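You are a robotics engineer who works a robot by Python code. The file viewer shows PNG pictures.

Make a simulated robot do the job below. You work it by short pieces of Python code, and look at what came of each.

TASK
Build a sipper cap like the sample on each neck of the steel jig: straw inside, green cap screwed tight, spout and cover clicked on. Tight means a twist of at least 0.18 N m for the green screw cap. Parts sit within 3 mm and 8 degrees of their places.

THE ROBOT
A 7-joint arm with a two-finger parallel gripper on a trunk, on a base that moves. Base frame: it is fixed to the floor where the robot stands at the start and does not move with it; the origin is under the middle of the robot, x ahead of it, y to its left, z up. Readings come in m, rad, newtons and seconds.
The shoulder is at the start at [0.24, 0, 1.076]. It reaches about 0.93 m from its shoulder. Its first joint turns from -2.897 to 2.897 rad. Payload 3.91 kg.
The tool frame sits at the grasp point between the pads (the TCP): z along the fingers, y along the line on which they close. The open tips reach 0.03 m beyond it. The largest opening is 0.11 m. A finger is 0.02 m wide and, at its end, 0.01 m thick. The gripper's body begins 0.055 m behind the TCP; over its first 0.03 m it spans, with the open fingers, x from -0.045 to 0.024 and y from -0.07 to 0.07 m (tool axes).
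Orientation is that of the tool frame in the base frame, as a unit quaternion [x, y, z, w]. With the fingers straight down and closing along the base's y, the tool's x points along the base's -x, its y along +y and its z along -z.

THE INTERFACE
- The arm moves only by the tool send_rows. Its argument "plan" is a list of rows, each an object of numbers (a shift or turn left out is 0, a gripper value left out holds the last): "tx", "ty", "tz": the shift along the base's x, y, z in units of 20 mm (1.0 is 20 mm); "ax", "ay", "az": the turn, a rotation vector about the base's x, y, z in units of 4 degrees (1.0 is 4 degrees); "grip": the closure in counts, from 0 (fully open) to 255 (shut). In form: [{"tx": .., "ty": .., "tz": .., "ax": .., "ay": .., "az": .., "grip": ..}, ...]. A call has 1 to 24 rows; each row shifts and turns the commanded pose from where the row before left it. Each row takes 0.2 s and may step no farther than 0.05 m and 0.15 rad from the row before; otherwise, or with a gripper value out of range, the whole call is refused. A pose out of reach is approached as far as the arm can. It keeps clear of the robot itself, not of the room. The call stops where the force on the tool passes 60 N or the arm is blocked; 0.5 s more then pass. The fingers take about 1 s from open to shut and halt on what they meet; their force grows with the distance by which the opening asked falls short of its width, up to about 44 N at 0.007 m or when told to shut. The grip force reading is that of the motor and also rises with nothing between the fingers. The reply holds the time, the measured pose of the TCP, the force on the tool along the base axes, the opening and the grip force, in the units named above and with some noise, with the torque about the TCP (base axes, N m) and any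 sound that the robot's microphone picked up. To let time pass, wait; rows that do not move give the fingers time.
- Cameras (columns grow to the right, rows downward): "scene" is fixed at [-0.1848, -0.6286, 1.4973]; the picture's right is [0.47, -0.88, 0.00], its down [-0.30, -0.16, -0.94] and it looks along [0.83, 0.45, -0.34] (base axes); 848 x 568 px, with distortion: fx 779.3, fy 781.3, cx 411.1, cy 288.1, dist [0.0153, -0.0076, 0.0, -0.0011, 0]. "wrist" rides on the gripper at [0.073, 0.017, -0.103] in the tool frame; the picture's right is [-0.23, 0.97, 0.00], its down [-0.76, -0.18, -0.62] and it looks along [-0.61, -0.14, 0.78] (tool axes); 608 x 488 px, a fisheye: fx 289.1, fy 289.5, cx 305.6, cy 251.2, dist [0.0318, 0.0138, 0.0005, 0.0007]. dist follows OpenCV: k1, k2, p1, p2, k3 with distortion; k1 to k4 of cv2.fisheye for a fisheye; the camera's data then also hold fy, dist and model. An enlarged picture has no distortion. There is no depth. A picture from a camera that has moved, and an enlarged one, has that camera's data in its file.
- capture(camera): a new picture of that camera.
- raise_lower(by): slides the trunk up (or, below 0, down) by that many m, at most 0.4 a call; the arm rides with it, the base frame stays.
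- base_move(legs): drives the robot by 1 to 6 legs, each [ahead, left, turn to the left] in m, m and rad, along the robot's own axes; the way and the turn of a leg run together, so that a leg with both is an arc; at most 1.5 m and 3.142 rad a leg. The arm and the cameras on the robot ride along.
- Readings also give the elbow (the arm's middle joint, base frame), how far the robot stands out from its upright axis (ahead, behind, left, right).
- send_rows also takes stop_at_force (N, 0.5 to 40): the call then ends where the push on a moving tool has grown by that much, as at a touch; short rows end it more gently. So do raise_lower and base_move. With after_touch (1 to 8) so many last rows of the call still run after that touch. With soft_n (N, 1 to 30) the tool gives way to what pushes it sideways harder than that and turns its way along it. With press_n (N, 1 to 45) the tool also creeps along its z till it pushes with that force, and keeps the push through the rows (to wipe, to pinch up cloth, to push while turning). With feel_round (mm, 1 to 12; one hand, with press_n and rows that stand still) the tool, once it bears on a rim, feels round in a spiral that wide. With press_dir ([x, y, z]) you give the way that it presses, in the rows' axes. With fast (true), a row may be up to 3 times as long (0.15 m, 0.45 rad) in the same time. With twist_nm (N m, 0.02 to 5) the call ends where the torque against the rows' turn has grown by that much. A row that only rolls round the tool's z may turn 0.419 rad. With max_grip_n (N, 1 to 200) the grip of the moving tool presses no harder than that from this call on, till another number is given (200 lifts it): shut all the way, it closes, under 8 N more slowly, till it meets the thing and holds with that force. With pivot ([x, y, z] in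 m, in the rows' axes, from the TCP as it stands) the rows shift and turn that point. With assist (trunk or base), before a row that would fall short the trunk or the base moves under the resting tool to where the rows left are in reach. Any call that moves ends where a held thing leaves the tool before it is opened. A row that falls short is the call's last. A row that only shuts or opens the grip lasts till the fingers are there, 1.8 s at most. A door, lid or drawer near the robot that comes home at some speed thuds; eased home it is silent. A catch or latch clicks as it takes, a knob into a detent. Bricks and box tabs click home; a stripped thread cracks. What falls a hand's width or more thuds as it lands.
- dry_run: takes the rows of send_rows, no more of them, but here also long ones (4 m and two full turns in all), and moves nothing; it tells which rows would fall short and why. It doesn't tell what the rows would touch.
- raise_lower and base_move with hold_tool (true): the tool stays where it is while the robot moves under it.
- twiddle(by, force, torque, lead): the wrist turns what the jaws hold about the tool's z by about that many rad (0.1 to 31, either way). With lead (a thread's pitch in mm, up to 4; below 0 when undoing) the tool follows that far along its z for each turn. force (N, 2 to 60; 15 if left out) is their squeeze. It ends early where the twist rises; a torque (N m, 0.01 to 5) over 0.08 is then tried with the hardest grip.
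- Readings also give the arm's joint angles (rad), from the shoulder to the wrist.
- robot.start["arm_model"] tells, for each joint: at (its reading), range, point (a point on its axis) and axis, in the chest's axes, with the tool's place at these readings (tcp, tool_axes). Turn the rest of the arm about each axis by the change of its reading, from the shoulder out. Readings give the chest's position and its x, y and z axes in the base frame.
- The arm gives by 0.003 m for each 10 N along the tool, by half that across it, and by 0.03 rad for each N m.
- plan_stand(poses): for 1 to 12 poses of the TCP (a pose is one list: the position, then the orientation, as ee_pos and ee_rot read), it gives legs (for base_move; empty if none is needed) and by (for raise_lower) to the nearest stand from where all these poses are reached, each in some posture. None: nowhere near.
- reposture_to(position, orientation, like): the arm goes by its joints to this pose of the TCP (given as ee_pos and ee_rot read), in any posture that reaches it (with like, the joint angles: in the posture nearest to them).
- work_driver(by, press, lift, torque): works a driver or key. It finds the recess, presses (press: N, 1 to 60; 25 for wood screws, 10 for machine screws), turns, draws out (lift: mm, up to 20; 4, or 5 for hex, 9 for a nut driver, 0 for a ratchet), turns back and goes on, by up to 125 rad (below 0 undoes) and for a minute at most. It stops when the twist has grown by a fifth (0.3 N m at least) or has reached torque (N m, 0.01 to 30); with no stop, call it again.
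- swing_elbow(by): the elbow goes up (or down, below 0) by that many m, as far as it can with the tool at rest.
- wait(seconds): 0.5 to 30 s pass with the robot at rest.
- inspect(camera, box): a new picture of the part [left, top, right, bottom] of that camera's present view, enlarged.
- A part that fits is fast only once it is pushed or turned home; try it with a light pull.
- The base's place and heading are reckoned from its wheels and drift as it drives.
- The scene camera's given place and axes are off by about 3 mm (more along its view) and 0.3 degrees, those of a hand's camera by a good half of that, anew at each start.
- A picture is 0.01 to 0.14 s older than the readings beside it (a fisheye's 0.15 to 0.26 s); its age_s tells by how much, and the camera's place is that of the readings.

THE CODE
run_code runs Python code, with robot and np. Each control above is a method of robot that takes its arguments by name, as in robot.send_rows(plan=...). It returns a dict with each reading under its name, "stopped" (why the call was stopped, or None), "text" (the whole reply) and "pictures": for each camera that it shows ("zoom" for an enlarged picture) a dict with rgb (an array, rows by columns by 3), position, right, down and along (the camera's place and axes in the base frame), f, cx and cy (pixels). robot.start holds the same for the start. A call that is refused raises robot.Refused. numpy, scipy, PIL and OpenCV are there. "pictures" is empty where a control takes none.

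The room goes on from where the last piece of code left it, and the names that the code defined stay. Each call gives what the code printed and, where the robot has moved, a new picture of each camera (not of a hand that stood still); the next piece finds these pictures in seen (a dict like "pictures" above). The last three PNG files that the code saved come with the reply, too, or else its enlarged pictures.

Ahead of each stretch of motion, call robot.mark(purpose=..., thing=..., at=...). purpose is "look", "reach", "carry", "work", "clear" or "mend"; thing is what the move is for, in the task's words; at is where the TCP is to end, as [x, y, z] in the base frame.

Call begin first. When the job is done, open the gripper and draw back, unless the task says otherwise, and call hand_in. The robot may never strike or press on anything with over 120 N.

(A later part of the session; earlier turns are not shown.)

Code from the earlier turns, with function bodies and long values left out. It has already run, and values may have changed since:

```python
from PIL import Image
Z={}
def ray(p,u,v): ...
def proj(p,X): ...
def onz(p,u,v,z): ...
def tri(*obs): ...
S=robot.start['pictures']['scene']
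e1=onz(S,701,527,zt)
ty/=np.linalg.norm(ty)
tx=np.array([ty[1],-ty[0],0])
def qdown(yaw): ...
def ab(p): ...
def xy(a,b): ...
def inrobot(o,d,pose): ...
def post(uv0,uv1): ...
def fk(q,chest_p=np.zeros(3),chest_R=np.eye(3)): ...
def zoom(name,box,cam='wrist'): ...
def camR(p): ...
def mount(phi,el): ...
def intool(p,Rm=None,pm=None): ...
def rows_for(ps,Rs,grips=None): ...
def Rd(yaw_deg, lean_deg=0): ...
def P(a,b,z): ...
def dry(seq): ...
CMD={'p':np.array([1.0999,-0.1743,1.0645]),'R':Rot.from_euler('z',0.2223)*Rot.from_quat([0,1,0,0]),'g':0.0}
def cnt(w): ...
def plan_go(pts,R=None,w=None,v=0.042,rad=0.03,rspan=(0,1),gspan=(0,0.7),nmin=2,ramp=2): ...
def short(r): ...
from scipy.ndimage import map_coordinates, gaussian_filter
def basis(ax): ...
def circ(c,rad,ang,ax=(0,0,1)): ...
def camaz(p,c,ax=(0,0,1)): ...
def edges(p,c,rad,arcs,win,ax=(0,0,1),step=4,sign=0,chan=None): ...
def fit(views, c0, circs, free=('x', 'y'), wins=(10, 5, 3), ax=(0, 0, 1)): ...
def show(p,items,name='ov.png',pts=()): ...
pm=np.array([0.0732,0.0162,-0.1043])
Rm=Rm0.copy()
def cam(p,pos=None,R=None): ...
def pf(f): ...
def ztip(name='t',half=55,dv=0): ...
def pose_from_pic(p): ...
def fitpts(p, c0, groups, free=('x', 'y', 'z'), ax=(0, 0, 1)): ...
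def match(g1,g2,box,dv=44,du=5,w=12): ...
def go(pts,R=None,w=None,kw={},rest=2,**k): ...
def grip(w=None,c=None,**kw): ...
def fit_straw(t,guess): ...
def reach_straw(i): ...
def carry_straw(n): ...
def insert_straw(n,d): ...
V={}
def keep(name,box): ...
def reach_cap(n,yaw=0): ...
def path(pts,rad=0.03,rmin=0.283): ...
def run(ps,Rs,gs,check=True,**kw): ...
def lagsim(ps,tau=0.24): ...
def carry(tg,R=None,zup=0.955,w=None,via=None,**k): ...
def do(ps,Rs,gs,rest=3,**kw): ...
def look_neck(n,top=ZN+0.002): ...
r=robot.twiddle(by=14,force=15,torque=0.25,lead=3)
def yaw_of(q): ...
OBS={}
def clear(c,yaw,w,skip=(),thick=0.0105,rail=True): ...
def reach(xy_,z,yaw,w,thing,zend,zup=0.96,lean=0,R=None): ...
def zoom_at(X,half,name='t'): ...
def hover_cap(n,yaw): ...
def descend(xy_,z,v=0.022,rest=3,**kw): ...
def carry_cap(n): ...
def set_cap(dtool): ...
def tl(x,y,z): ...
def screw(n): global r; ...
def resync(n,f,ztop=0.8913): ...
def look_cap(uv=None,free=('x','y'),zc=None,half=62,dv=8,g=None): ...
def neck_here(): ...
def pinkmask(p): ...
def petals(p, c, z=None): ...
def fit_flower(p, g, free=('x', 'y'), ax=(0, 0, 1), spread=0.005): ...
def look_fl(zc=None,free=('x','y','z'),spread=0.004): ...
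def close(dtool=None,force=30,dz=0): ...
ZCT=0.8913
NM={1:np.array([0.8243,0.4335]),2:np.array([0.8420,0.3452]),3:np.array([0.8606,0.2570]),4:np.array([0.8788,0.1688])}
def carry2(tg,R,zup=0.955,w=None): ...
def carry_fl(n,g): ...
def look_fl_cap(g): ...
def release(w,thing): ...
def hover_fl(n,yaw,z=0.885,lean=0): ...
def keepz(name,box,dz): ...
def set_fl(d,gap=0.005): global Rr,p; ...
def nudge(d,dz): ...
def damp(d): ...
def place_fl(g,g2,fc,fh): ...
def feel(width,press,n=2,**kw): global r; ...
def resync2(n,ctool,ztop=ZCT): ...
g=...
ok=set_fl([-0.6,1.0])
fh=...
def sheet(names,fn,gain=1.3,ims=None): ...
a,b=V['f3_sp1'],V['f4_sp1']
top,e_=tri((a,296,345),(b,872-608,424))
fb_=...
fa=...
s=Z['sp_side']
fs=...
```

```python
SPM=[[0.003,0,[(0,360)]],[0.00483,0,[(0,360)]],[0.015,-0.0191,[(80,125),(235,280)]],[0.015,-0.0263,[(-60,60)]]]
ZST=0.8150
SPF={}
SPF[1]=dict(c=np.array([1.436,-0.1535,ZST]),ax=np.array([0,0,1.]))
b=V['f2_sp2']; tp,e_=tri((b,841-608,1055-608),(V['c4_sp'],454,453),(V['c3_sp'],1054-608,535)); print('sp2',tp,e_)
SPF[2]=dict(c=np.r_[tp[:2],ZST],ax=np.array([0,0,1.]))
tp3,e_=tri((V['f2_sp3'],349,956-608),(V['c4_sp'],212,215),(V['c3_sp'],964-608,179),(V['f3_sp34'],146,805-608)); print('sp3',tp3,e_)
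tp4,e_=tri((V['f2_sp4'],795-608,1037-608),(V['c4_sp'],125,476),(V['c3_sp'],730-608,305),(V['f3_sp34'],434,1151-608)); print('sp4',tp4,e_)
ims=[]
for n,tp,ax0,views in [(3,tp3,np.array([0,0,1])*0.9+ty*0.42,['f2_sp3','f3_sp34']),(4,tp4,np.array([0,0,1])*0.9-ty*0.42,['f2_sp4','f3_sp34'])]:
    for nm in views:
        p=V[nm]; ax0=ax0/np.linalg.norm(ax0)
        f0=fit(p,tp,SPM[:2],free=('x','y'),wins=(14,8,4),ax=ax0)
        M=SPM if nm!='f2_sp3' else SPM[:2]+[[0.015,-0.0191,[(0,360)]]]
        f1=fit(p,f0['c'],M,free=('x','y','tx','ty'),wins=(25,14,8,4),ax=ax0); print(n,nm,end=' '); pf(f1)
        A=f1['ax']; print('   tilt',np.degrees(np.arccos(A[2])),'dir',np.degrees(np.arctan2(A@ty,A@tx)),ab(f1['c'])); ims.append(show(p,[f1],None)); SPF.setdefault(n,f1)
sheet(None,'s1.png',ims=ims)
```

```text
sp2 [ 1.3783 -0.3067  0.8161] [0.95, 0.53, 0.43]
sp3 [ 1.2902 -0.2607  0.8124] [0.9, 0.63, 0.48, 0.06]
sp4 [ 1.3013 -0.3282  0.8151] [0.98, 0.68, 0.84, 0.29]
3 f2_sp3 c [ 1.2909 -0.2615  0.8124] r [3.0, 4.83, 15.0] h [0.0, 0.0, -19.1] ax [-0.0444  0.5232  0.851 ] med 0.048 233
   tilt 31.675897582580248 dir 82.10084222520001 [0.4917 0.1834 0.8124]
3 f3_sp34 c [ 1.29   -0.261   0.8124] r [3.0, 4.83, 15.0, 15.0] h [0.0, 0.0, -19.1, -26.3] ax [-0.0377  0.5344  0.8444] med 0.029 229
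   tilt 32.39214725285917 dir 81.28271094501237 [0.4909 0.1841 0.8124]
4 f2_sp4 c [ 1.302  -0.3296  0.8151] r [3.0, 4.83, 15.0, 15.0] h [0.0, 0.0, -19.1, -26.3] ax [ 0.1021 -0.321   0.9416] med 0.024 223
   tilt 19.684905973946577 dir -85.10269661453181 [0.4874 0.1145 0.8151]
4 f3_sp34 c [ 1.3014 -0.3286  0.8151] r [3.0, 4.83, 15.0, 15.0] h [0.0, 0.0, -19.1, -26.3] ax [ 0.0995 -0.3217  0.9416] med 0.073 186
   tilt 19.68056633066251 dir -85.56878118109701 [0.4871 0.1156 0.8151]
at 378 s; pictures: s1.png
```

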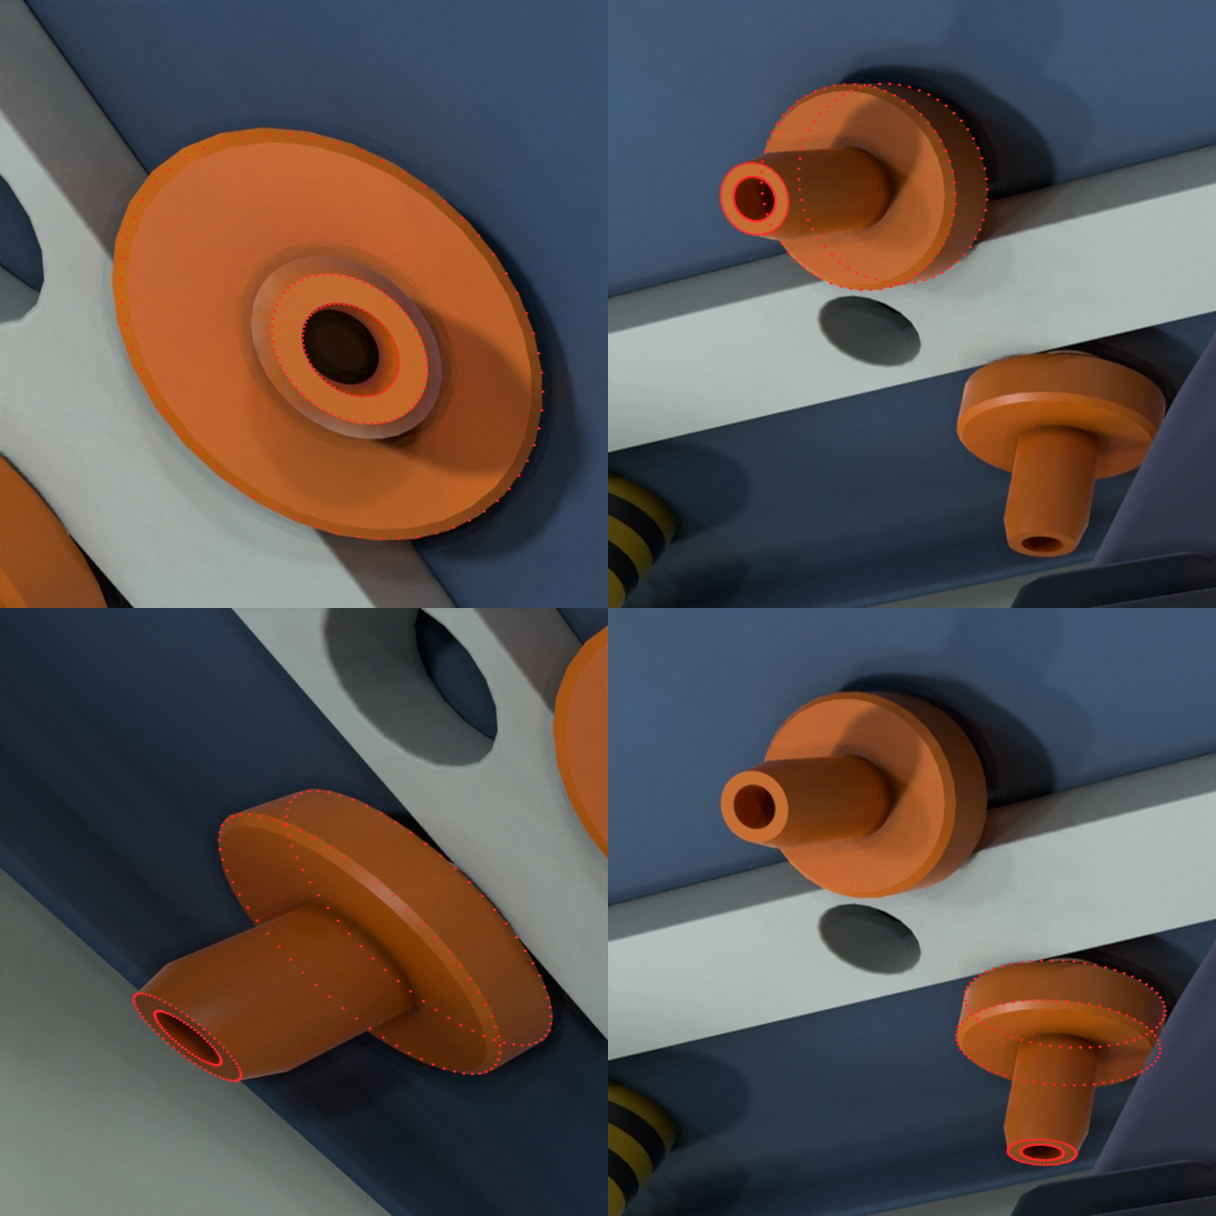

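```python
ZST=0.816; HS=0.0125
SPF[1]['c'][2]=ZST; SPF[2]['c'][2]=ZST
def orange(p):
    return gaussian_filter(p['rgb'].astype(float)@np.array([1,0,-1.]),1.0)
def fit_spout(p,g,ax=(0,0,1),free=('x','y'),spread=0.004,M=None):
    ax=np.array(ax,float); u,v,_=basis(ax); img=gaussian_filter(p['rgb'].astype(float).sum(2),1.0); org=orange(p); A=np.radians(np.arange(0,360,8)); sc=[]
    az=camaz(p,g,ax); An=az+np.radians(np.arange(-60,61,6))
    for dx in np.arange(-spread,spread+1e-6,0.0004):
        for dy in np.arange(-spread,spread+1e-6,0.0004):
            c=np.array(g)+u*dx+v*dy; s=0
            for rad,sg in ((0.0025,-1),(0.0036,1)):
                q=proj(p,circ(c,rad,A,ax)); s+=sg*map_coordinates(img,[q[:,1],q[:,0]],order=1,mode='nearest').mean()
            for rad,sg in ((0.0142,1),(0.0158,-1)):
                q=proj(p,circ(c-0.0263*ax,rad,An,ax)); s+=sg*map_coordinates(org,[q[:,1],q[:,0]],order=1,mode='nearest').mean()
            sc.append((s,tuple(c)))
    c=np.array(max(sc)[1])
    return fit(p,c,SPM if M is None else M,free=free,wins=(8,5,3),ax=ax)
def hover_sp(n,R,back=0.035):
    s=SPF[n]; ax=s['ax']; tg=s['c']+ax*HS; hv=tg+ax*back
    reach(hv[:2],hv[2],0,0.026,'spout',tg[2],zup=0.975,R=R)
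    t=zoom_at(s['c']-ax*0.01,45)
    f=fit_spout(t,s['c'],ax,free=('x','y','z')); pf(f); show(t,[f],'ov2.png'); print((f['c']-s['c'])*1000)
    return f
release(0.067,'flower'); OBS.pop('fl4')
f=hover_sp(1,Rd(-12),back=0.045)
```

```text
t 378.6 pos [0.8794, 0.1688, 0.9129] err mm [ 0.3 -1.  -0.2] rot err [-0.07  0.06  0.02] 
  F [0.2, 0.2, 0.2] T [-0.01, -0.04, 0.01] w 0.0674 gf 0.0 q [0.209, 1.854, -1.517, 2.524, -1.361, 1.381, -0.841] elb [1.1492, -0.0622, 1.1809] trunk [-0.594, 0.088] stop None
  >> mean force: [-0.08, -0.03, 0.03]
  >> joints allow a turn about the tool's z of: [3.84, -2.094]
z when 3/10/30 mm aside [0.94, 0.952, 0.963] rows 20
t 383.8 pos [1.4368, -0.1567, 0.8714] err mm [ 0.8 -3.2 -2.1] rot err [0.34 0.   0.17] 
  F [0.3, 0.0, 0.0] T [-0.01, -0.04, -0.01] w 0.0256 gf 0.0 q [0.902, 1.56, -1.56, 1.189, -1.58, 1.573, -2.648] elb [1.1058, -0.3014, 1.0765] trunk [-0.594, 0.088] stop None
  >> mean force: [-0.13, 0.02, -0.04]
  >> joints allow a turn about the tool's z of: [5.585, -0.349]
c [ 1.4344 -0.1514  0.8175] r [3.0, 4.83, 15.0, 15.0] h [0.0, 0.0, -19.1, -26.3] ax [0. 0. 1.] med 0.025 231
[-1.6315  2.1184  1.4518]
at 384 s; pictures: scene, wrist, ov2.png
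```

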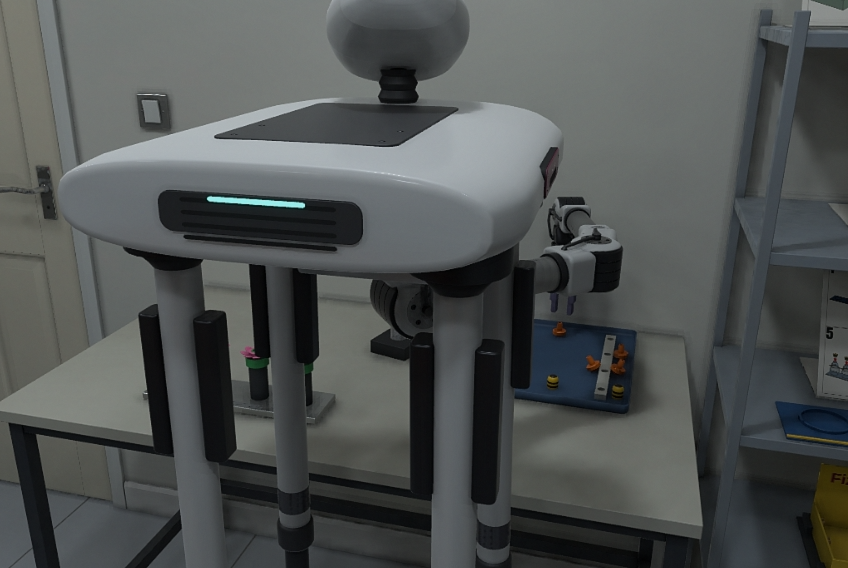

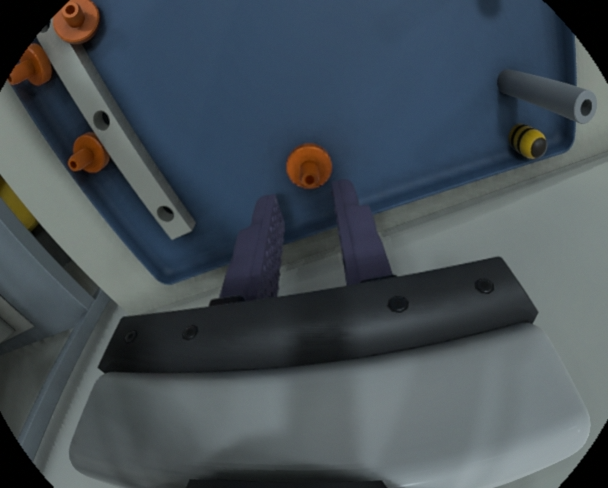

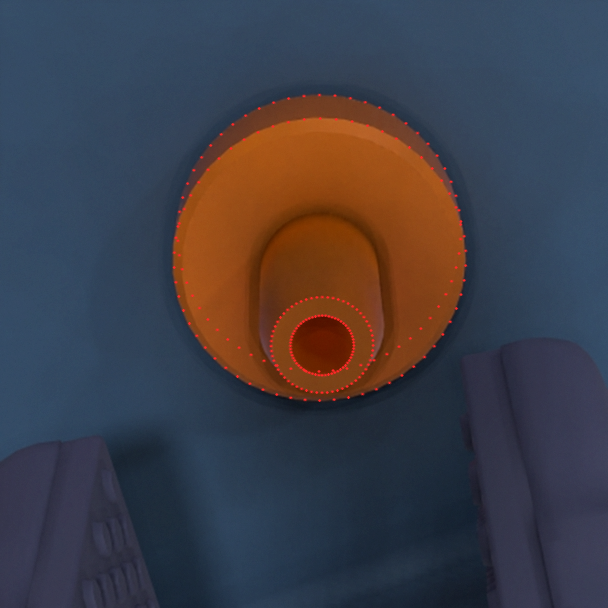

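```python
MEANERR=np.array([-0.0004,-0.0013,-0.0004])
def blend(k=0.6): return k*(np.array(r['ee_pos'])-CMD['p']-MEANERR)
def approach(tg,v=0.018,rest=3):
    p=CMD['p']; zax=CMD['R'].apply([0,0,1]); L=(tg-p)@zax; p1=tg-zax*(L-min(0.010,0.3*L))
    return do(*plan_go([p1,tg],v=v,rad=0.005),rest=rest)
SPT=[[0.003,0,[(0,360)]],[0.00483,0,[(0,360)]],[0.015,-0.0263,[(-50,45)]]]
def look_sp(free=('x','y','z'),z=HS):
    t=ztip(half=50,dv=2); tt=intool(Z['t'],Rm,pm)
    f=fit_spout(tt,[0,0,z],(0,0,-1),free=free,M=SPT,spread=0.0036); pf(f); show(tt,[f]); return f
approach(f['c']+blend()+np.array([0,0,HS+0.0008]))
g=look_sp()
```

```text
t 385.3 pos [1.4365, -0.1548, 0.8282] err mm [ 1.4 -2.3 -1.5] rot err [ 0.34 -0.11  0.17] 
  F [0.4, 0.2, 2.0] T [0.0, -0.01, 0.01] w 0.0256 gf 0.1 q [0.899, 1.506, -1.602, 1.183, -1.616, 1.513, -2.646] elb [1.1063, -0.2992, 1.0533] trunk [-0.594, 0.088] stop None
  >> mean force: [0.46, -0.84, 3.38]
  >> joints allow a turn about the tool's z of: [5.585, -0.349]
c [ 0.0012 -0.0004  0.0131] r [3.0, 4.83, 15.0] h [0.0, 0.0, -26.3] ax [ 0.  0. -1.] med 0.018 202
at 385 s; pictures: scene, wrist, ov.png
```

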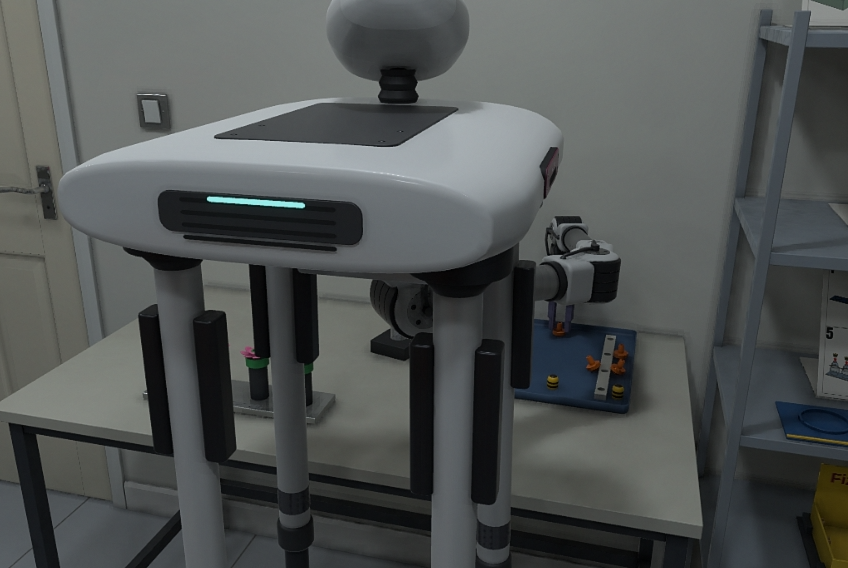

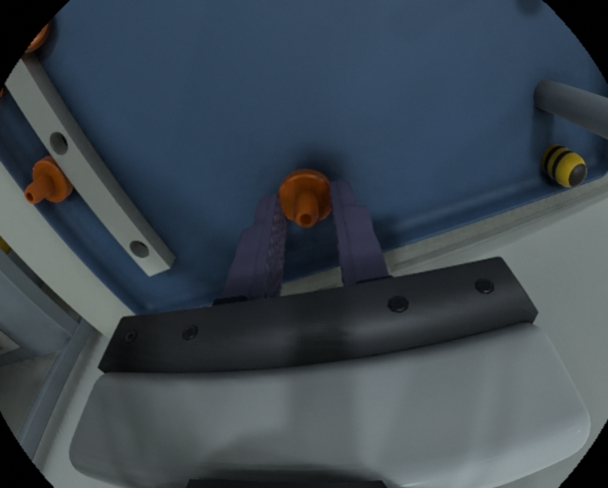

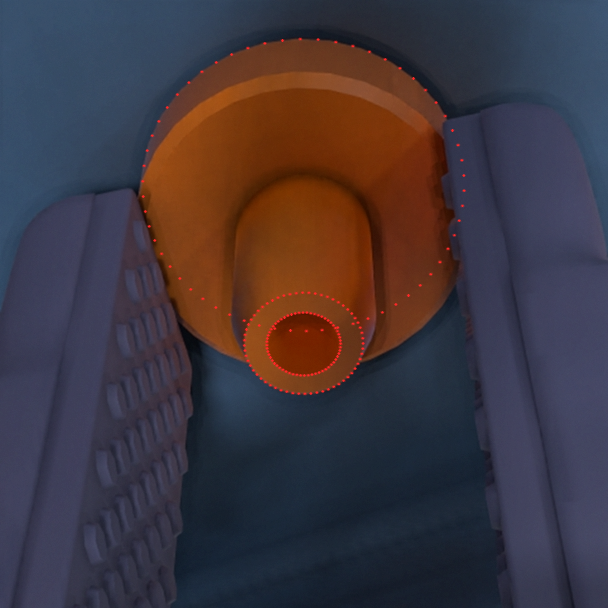

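```python
HS=0.0137
close([0.0007,-0.0003],force=40,dz=0.0014)
g=look_sp(z=0.0135)
def look_stack(n):
    t=cam(zoom('t',[241,112,371,242])); tt=intool(Z['t'],Rm,pm); zc=CMD['p'][2]-ZCT
    gs=CMD['R'].inv().apply(np.r_[NM[n],ZCT]-CMD['p'])
    fb=fit(tt,np.r_[gs[:2],zc],[[0.0174,0.0973,[(-70,70)]]],free=('x','y'),wins=(25,12,5,3)); pf(fb)
    fc=fit(tt,fb['c'],[[0.0218,0.0276,[(-35,35)],dict(sign=-1,chan=(-1,1,0))]],free=('x','y'),wins=(12,5,3)); pf(fc)
    show(tt,[fb,fc]); return fb,fc
def carry_sp(n,g,gap=0.004):
    tg=np.r_[NM[n]-Rd(0).apply(g['c'])[:2],ZCT+gap+g['c'][2]+0.0313]
    robot.mark(purpose='carry',thing='spout',at=[float(tg[0]),float(tg[1]),float(tg[2]-gap-0.005)])
    do(*carry2(tg,Rd(0),zup=0.975))
    g=look_sp(z=g['c'][2]); fb,fc=look_stack(n); return g,fb,fc
if 0.008<r['gripper_width']<0.013: g,fb,fc=carry_sp(1,g)
```

```text
t 386.4 pos [1.4339, -0.1525, 0.8309] err mm [-0.5  0.3 -0.2] rot err [0.34 0.   0.17] 
  F [-0.5, -0.3, -0.3] T [-0.01, -0.01, 0.01] w 0.0103 gf 44.3 q [0.901, 1.508, -1.6, 1.189, -1.614, 1.515, -2.644] elb [1.1033, -0.3008, 1.0542] trunk [-0.594, 0.088] stop None
  >> mean force: [0.31, -0.07, 0.07]
  >> joints allow a turn about the tool's z of: [5.585, -0.349]
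c [ 0.0009 -0.0001  0.014 ] r [3.0, 4.83, 15.0] h [0.0, 0.0, -26.3] ax [ 0.  0. -1.] med 0.019 196
t 392.7 pos [0.8261, 0.4303, 0.9404] err mm [ 0.9 -3.5 -0.2] rot err [ 0.3   0.38 -0.12] 
  F [-0.3, 0.8, -0.7] T [0.02, -0.04, 0.01] w 0.0103 gf 43.9 q [-0.464, 1.827, -1.634, 1.655, -1.318, 1.482, -1.038] elb [1.0485, 0.1434, 1.1654] trunk [-0.594, 0.088] stop None
  >> mean force: [0.33, -0.02, -0.2]
  >> joints allow a turn about the tool's z of: [4.189, -1.92]
c [ 0.0009 -0.0001  0.0139] r [3.0, 4.83, 15.0] h [0.0, 0.0, -26.3] ax [ 0.  0. -1.] med 0.027 193
c [ 0.0018 -0.0002  0.0493] r [17.4] h [97.3] ax [0. 0. 1.] med 0.052 35
c [ 0.002  -0.0003  0.0493] r [21.8] h [27.6] ax [0. 0. 1.] med 0.079 14
at 393 s; pictures: scene, wrist, ov.png
```

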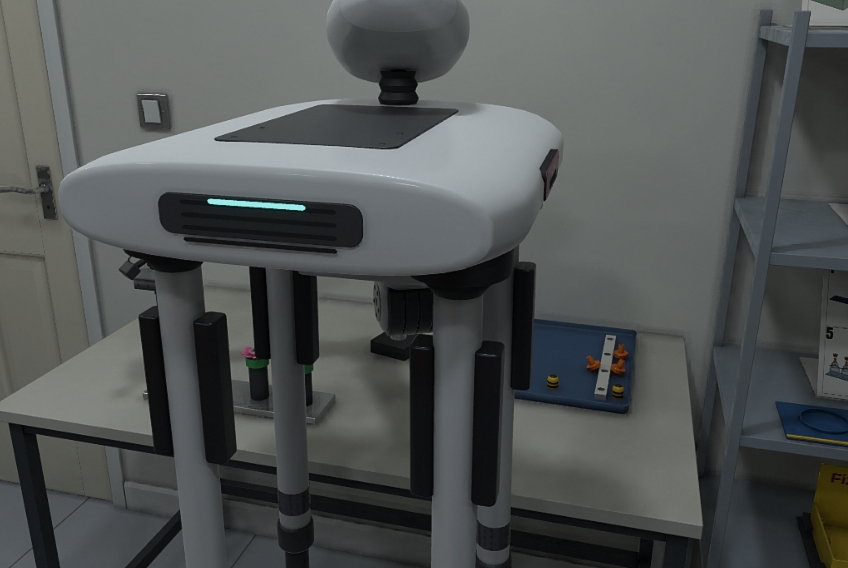

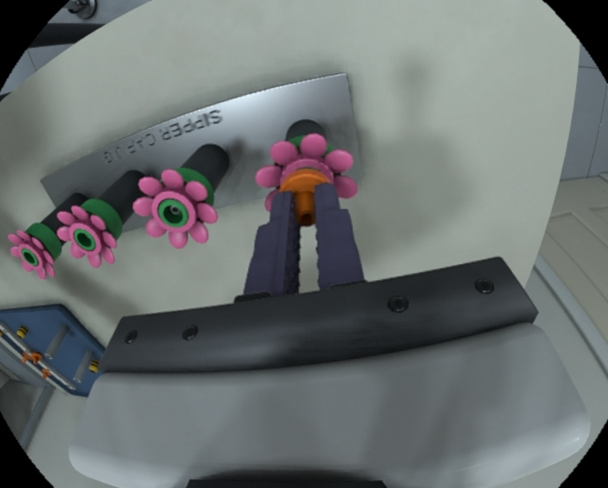

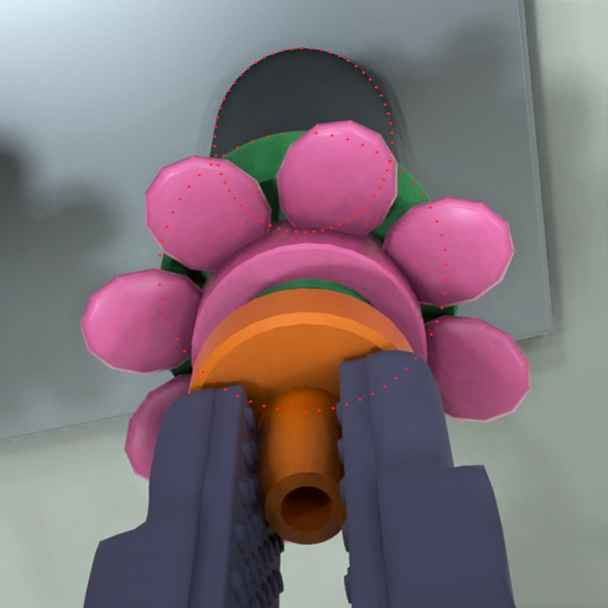

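```python
nudge([0.7,-0.5],-0.0025)
fb,fc=look_stack(1); print('left',(fb['c']-g['c'])[:2]*1000)
robot.mark(purpose='work',thing='spout',at=[float(NM[1][0]),float(NM[1][1]),0.931])
z0=r['ee_pos'][2]
feel(2,25); print(r['text'].split('chest axes')[1]); print('sank',z0-r['ee_pos'][2])
CMD['p']=np.r_[CMD['p'][:2],r['ee_pos'][2]]
g=look_sp(z=0.0135); fb,fc=look_stack(1)
```

```text
t 393.4 pos [0.8255, 0.4308, 0.9376] err mm [ 0.9 -2.3 -0.5] rot err [ 0.3   0.38 -0.12] 
  F [0.1, -0.4, -0.3] T [-0.01, -0.04, 0.0] w 0.0103 gf 44.1 q [-0.466, 1.824, -1.637, 1.658, -1.321, 1.477, -1.035] elb [1.0505, 0.1456, 1.1648] trunk [-0.594, 0.088] stop None
  >> mean force: [-0.24, -0.1, 0.47]
  >> joints allow a turn about the tool's z of: [4.189, -1.92]
c [ 0.0008 -0.      0.0468] r [17.4] h [97.3] ax [0. 0. 1.] med 0.054 35
c [0.0011 0.0004 0.0468] r [21.8] h [27.6] ax [0. 0. 1.] med 0.041 15
left [-0.0545  0.0609]
t 395.6 pos [0.8253, 0.4318, 0.931] err mm [ 0.7 -1.3 -7.1] rot err [-0.1  -0.13  0.11] 
  F [2.1, -2.9, 2.6] T [-0.02, -0.05, 0.06] w 0.0103 gf 43.7 q [-0.476, 1.817, -1.651, 1.649, -1.33, 1.477, -1.037] elb [1.0495, 0.1515, 1.1632] trunk [-0.592, 0.09] stop stopped in row 2: it sank and bears again, or is held from two sides; the commanded pose is now the measured one
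  >> mean force: [0.05, 0.77, 6.15]
  >> joints allow a turn about the tool's z of: [4.189, -1.92]
  >> the tool went since the first touch: [-0.0003, 0.0007, -0.0009]
  >> heard: snap
  >> stopped in row 2: it sank and bears again, or is held from two sides; the commanded pose is now the measured one
: [[0.975, 0.2221, 0.0001], [-0.2221, 0.975, 0.0005], [0.0, -0.0006, 1.0]]
heard: snap
stopped in row 2: it sank and bears again, or is held from two sides; the commanded pose is now the measured one
sank 0.006599999999999939
c [ 0.0013 -0.      0.0131] r [3.0, 4.83, 15.0] h [0.0, 0.0, -26.3] ax [ 0.  0. -1.] med 0.044 187
c [0.0014 0.0001 0.0397] r [17.4] h [97.3] ax [0. 0. 1.] med 0.059 35
c [ 0.0012 -0.      0.0397] r [21.8] h [27.6] ax [0. 0. 1.] med 0.029 14
at 396 s; pictures: scene, wrist, ov.png
```

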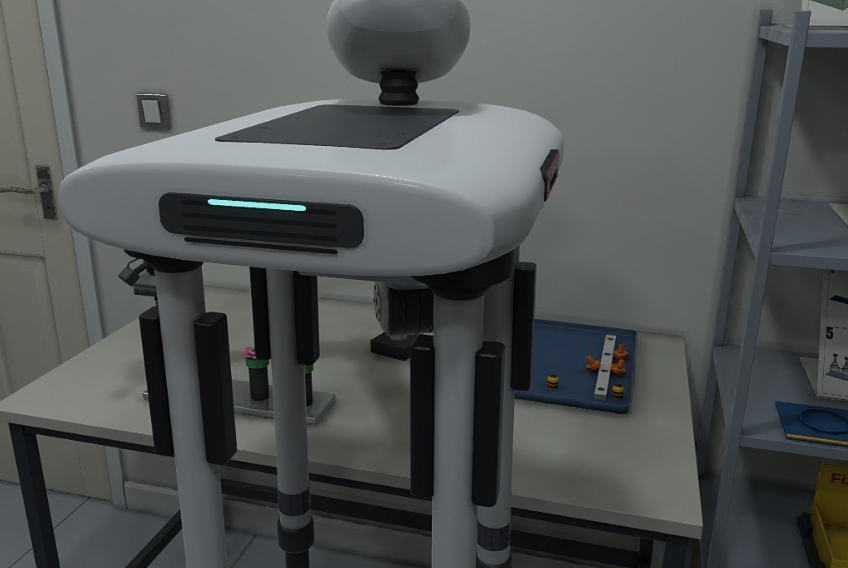

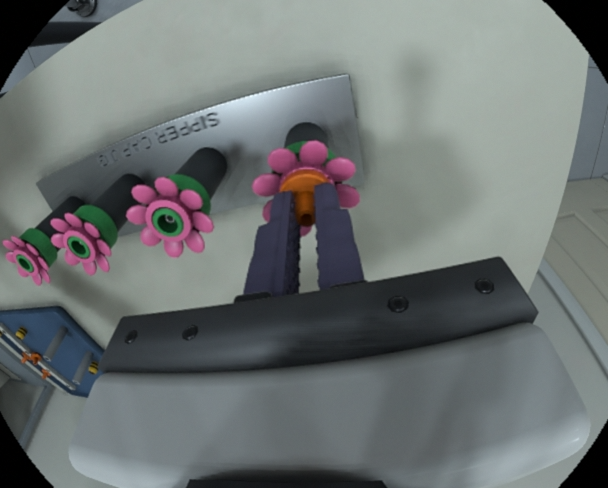

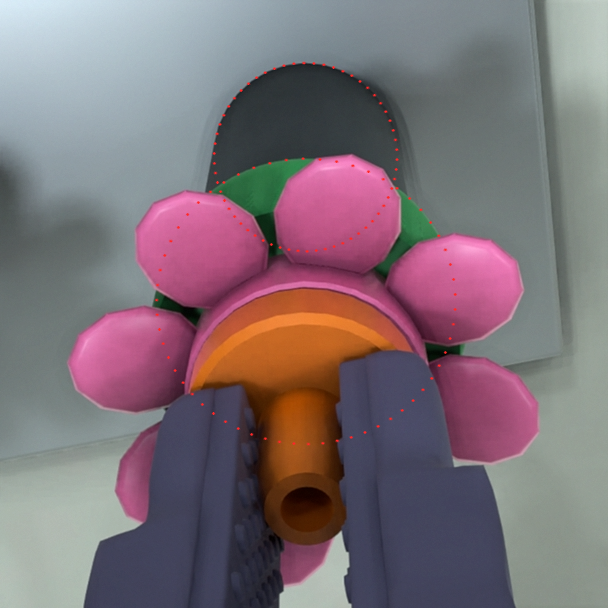

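```python
def pull(dz=0.002):
    p=CMD['p']; ps=[p]+[p+[0,0,dz*k/3] for k in (1,2,3,3,3,3)]
    run(ps,[CMD['R']]*7,None,check=False); return r['mean force'][2]
resync2(1,np.r_[fc['c'][:2],0.0397])
print('pull',pull(0.002))
fb,fc=look_stack(1)
```

```text
tilt [-0.1332 -0.1261  0.1307]
[0.8254 0.4339 0.931 ]
t 396.8 pos [0.8253, 0.4318, 0.931] err mm [-0.1 -2.1 -2. ] rot err [ 0.02  0.11 -0.02] 
  F [-1.1, 0.4, -3.6] T [0.02, 0.05, -0.01] w 0.0102 gf 43.9 q [-0.475, 1.817, -1.649, 1.653, -1.33, 1.475, -1.035] elb [1.0472, 0.1471, 1.1634] trunk [-0.592, 0.09] stop None
  >> mean force: [-0.42, -0.34, -2.75]
  >> joints allow a turn about the tool's z of: [4.189, -1.92]
pull -2.75
c [0.0009 0.0001 0.0417] r [17.4] h [97.3] ax [0. 0. 1.] med 0.062 35
c [ 0.0007 -0.      0.0417] r [21.8] h [27.6] ax [0. 0. 1.] med 0.033 14
at 397 s; pictures: scene, wrist, ov.png
```

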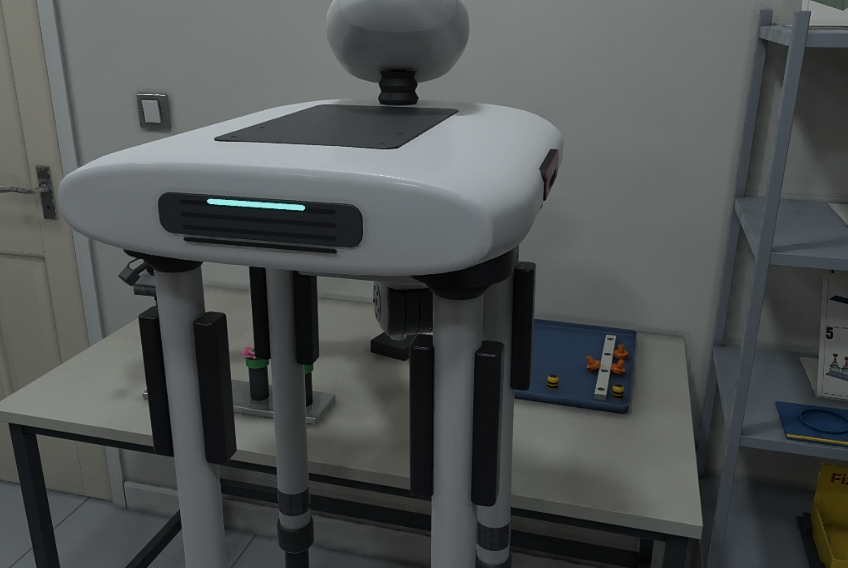

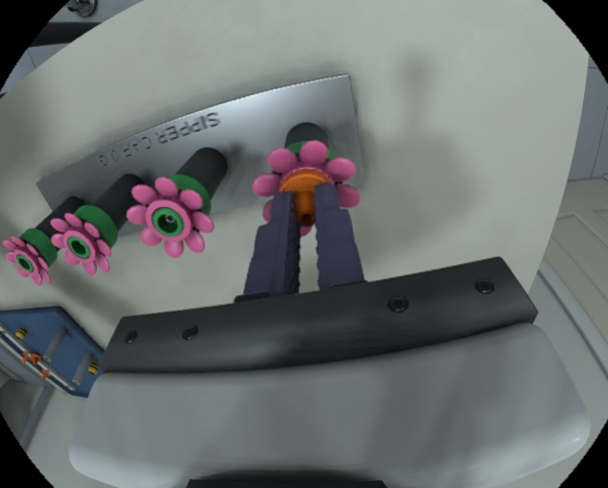

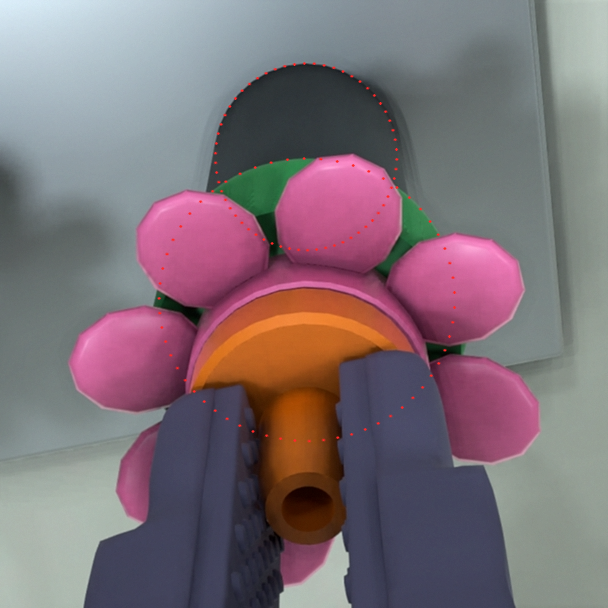

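```python
for uv in [(722,568),(800,15),(703,500),(760,25)]:
    o,d=ray(S,*uv); print(uv,[np.round(ab(o+d*(bb-(o-e1)@ty)/(d@ty)),3) for bb in (-0.06,-0.12)])
def hover_sp(n,R,back=0.04):
    s=SPF[n]; ax=s['ax']; tg=s['c']+ax*HS; hv=tg+ax*back
    reach(hv[:2],hv[2],0,0.026,'spout',tg[2],zup=0.99,R=R)
    t=zoom_at(s['c']-ax*0.01,45)
    f=fit_spout(t,s['c'],ax,free=('x','y','z'),spread=0.005); pf(f); show(t,[f],'ov2.png'); print((f['c']-s['c'])*1000)
    return f
CMD['p'][2]-=0.0009
release(0.026,'spout')
f=hover_sp(2,Rd(-88))
```

```text
(722, 568) [array([ 0.128, -0.06 ,  0.624]), array([ 0.456, -0.12 ,  0.376])]
(800, 15) [array([ 0.22 , -0.06 ,  1.484]), array([ 0.575, -0.12 ,  1.48 ])]
(703, 500) [array([ 0.434, -0.06 ,  0.549]), array([ 0.85 , -0.12 ,  0.279])]
(760, 25) [array([ 0.602, -0.06 ,  1.462]), array([ 1.066, -0.12 ,  1.452])]
t 397.8 pos [0.8248, 0.4322, 0.9318] err mm [-0.6 -1.7 -0.3] rot err [ 0.02  0.11 -0.02] 
  F [0.8, 0.1, 0.2] T [-0.02, 0.01, 0.01] w 0.0262 gf 0.1 q [-0.475, 1.819, -1.648, 1.651, -1.328, 1.477, -1.037] elb [1.0472, 0.1471, 1.1634] trunk [-0.592, 0.09] stop None
  >> mean force: [0.06, -0.14, -1.32]
  >> joints allow a turn about the tool's z of: [4.189, -1.92]
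z when 3/10/30 mm aside [0.955, 0.969, 0.979] rows 26
t 404.1 pos [1.3779, -0.3078, 0.8697] err mm [-0.4 -1.1  0. ] rot err [-0.09  0.07  0.2 ] 
  F [-0.1, -0.3, -0.5] T [-0.02, 0.0, 0.0] w 0.0262 gf 0.1 q [1.227, 1.593, -1.607, 1.326, -1.539, 1.541, -1.506] elb [1.0282, -0.3908, 1.0851] trunk [-0.592, 0.09] stop None
  >> mean force: [-0.11, -0.17, -0.46]
  >> joints allow a turn about the tool's z of: [4.538, -1.396]
c [ 1.3787 -0.3086  0.8158] r [3.0, 4.83, 15.0, 15.0] h [0.0, 0.0, -19.1, -26.3] ax [0. 0. 1.] med 0.024 224
[ 0.4366 -1.8974 -0.221 ]
at 404 s; pictures: scene, wrist, ov2.png
```

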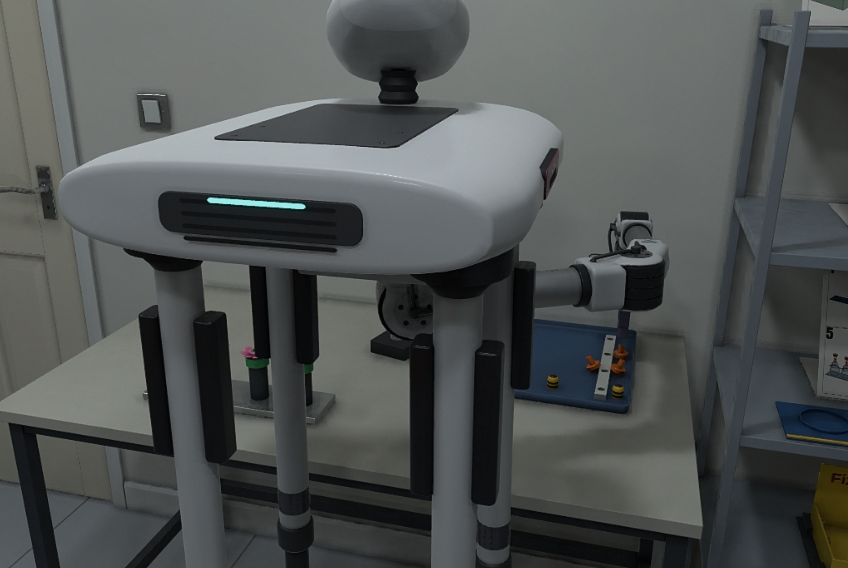

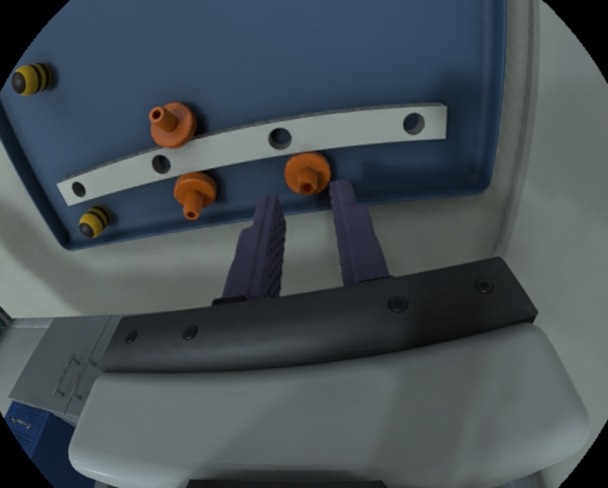

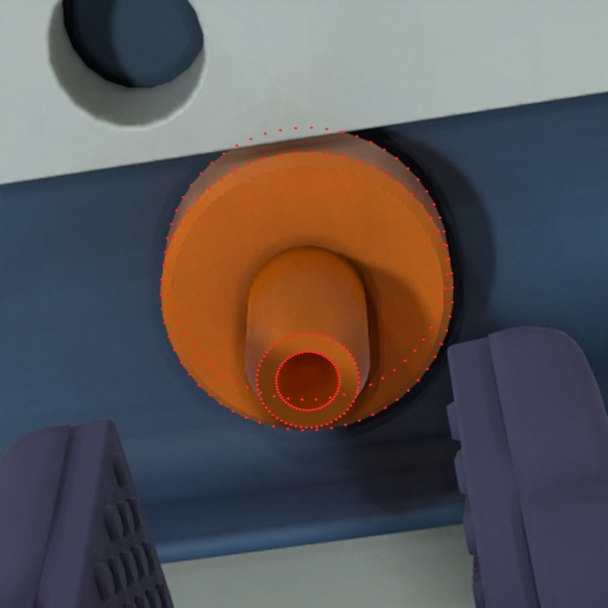

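```python
keep('s2_sp3',[130,85,210,165]); keep('s2_sp4',[155,155,235,235]); keep('s2_bee3',[65,190,125,250])
approach(f['c']+blend()+np.array([0,0,HS+0.0008]))
g=look_sp(z=0.014)
def close_sp(g):
    dz=0.0012 if r['mean force'][2]>1.5 else (-(g['c'][2]-0.0143) if g['c'][2]>0.0155 else 0)
    p=CMD['p']; d=g['c']*0.6 if np.hypot(*g['c'][:2])>0.0012 else np.zeros(3)
    q=p+CMD['R'].apply([d[0],d[1],-dz])
    if np.linalg.norm(q-p)<1e-5: run([p,p],[CMD['R']]*2,[None,255],check=False,max_grip_n=40)
    else: run([p,q,q,q],[CMD['R']]*4,[None,None,None,255],check=False,max_grip_n=40)
    return look_sp(z=0.014)
if np.hypot(*g['c'][:2])<0.0035 and g['med']<0.06:
    g=close_sp(g)
    if 0.008<r['gripper_width']<0.013: g,fb,fc=carry_sp(2,g)
```

```text
t 405.6 pos [1.378, -0.3094, 0.8301] err mm [-0.7 -0.9 -0.4] rot err [-0.09  0.07  0.2 ] 
  F [-0.3, -0.2, 0.7] T [0.0, 0.01, 0.01] w 0.0262 gf 0.1 q [1.222, 1.543, -1.649, 1.311, -1.576, 1.489, -1.515] elb [1.025, -0.3851, 1.0652] trunk [-0.592, 0.09] stop None
  >> mean force: [0.01, 0.1, -0.23]
  >> joints allow a turn about the tool's z of: [4.538, -1.396]
c [-0.0029 -0.0022  0.0159] r [3.0, 4.83, 15.0] h [0.0, 0.0, -26.3] ax [ 0.  0. -1.] med 0.13 132
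at 406 s; pictures: scene, wrist, ov.png
```

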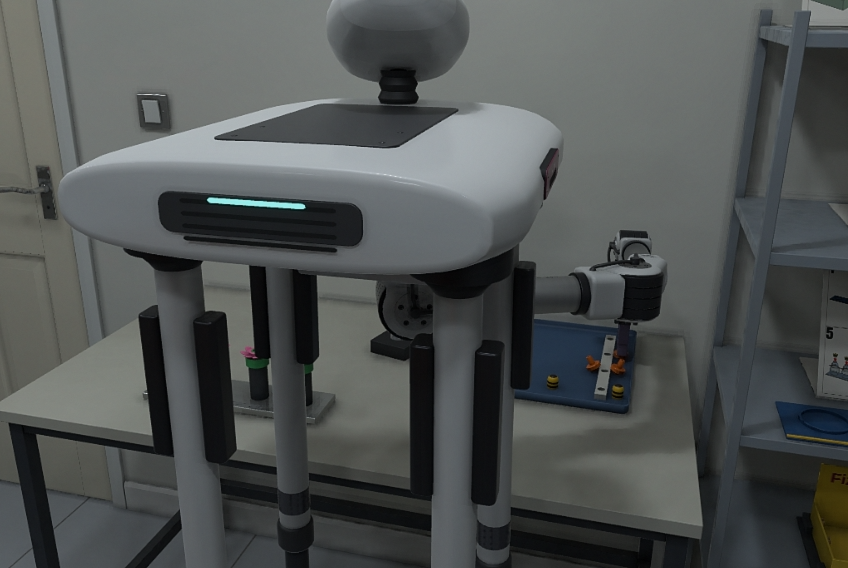

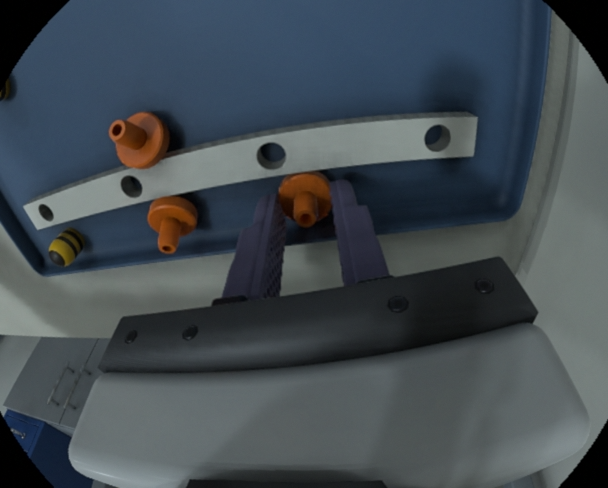

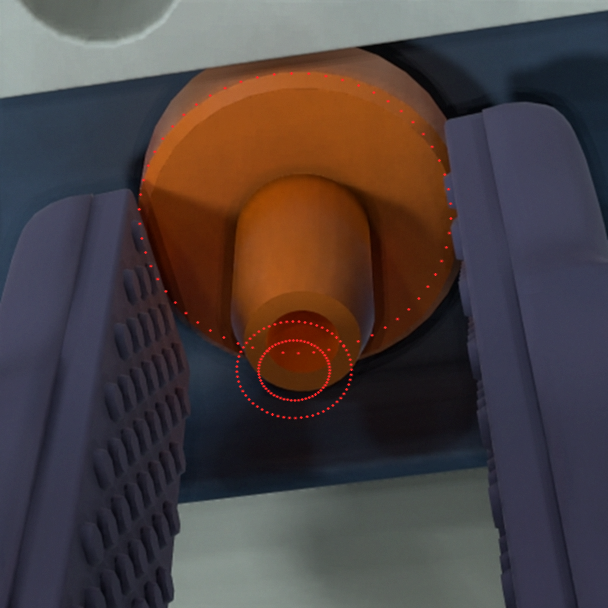

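```python
run([CMD['p']]*2,[CMD['R']]*2,[None,255],check=False,max_grip_n=40)
t=ztip(half=50,dv=2); tt=intool(Z['t'],Rm,pm)
g=fit(tt,[0.0005,0,0.0145],[[0.003,0,[(0,360)]],[0.00483,0,[(0,360)]],[0.015,-0.0191,[(-50,45)]]],free=('x','y','z'),wins=(8,5,3),ax=(0,0,-1)); pf(g); show(tt,[g],'ov2.png')
if 0.008<r['gripper_width']<0.013 and abs(g['c'][2]-0.0145)<0.002: g,fb,fc=carry_sp(2,g)
```

```text
t 406.4 pos [1.378, -0.3094, 0.8302] err mm [-0.7 -0.9 -0.3] rot err [-0.09  0.07  0.2 ] 
  F [0.3, 0.2, 0.3] T [-0.02, -0.01, -0.02] w 0.0103 gf 44.6 q [1.222, 1.543, -1.649, 1.311, -1.576, 1.489, -1.515] elb [1.025, -0.3851, 1.0652] trunk [-0.592, 0.09] stop None
  >> mean force: [-0.22, 0.01, 0.09]
  >> joints allow a turn about the tool's z of: [4.538, -1.396]
c [0.001 0.    0.014] r [3.0, 4.83, 15.0] h [0.0, 0.0, -19.1] ax [ 0.  0. -1.] med 0.025 200
t 412.7 pos [0.8422, 0.3413, 0.9418] err mm [-0.8 -4.1  1.2] rot err [ 0.08  0.35 -0.12] 
  F [0.1, 0.1, -0.5] T [0.03, -0.03, -0.02] w 0.0103 gf 44.1 q [-0.241, 1.862, -1.574, 1.986, -1.3, 1.447, -0.925] elb [1.0952, 0.0841, 1.1816] trunk [-0.592, 0.09] stop None
  >> mean force: [-0.14, 0.24, -0.38]
  >> joints allow a turn about the tool's z of: [4.014, -2.094]
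c [ 0.0009 -0.0001  0.0143] r [3.0, 4.83, 15.0] h [0.0, 0.0, -26.3] ax [ 0.  0. -1.] med 0.029 195
c [-0.0008  0.0019  0.0493] r [17.4] h [97.3] ax [0. 0. 1.] med 0.03 34
c [-0.0005  0.0006  0.0493] r [21.8] h [27.6] ax [0. 0. 1.] med 0.139 14
at 413 s; pictures: scene, wrist, ov2.png, ov.png
```

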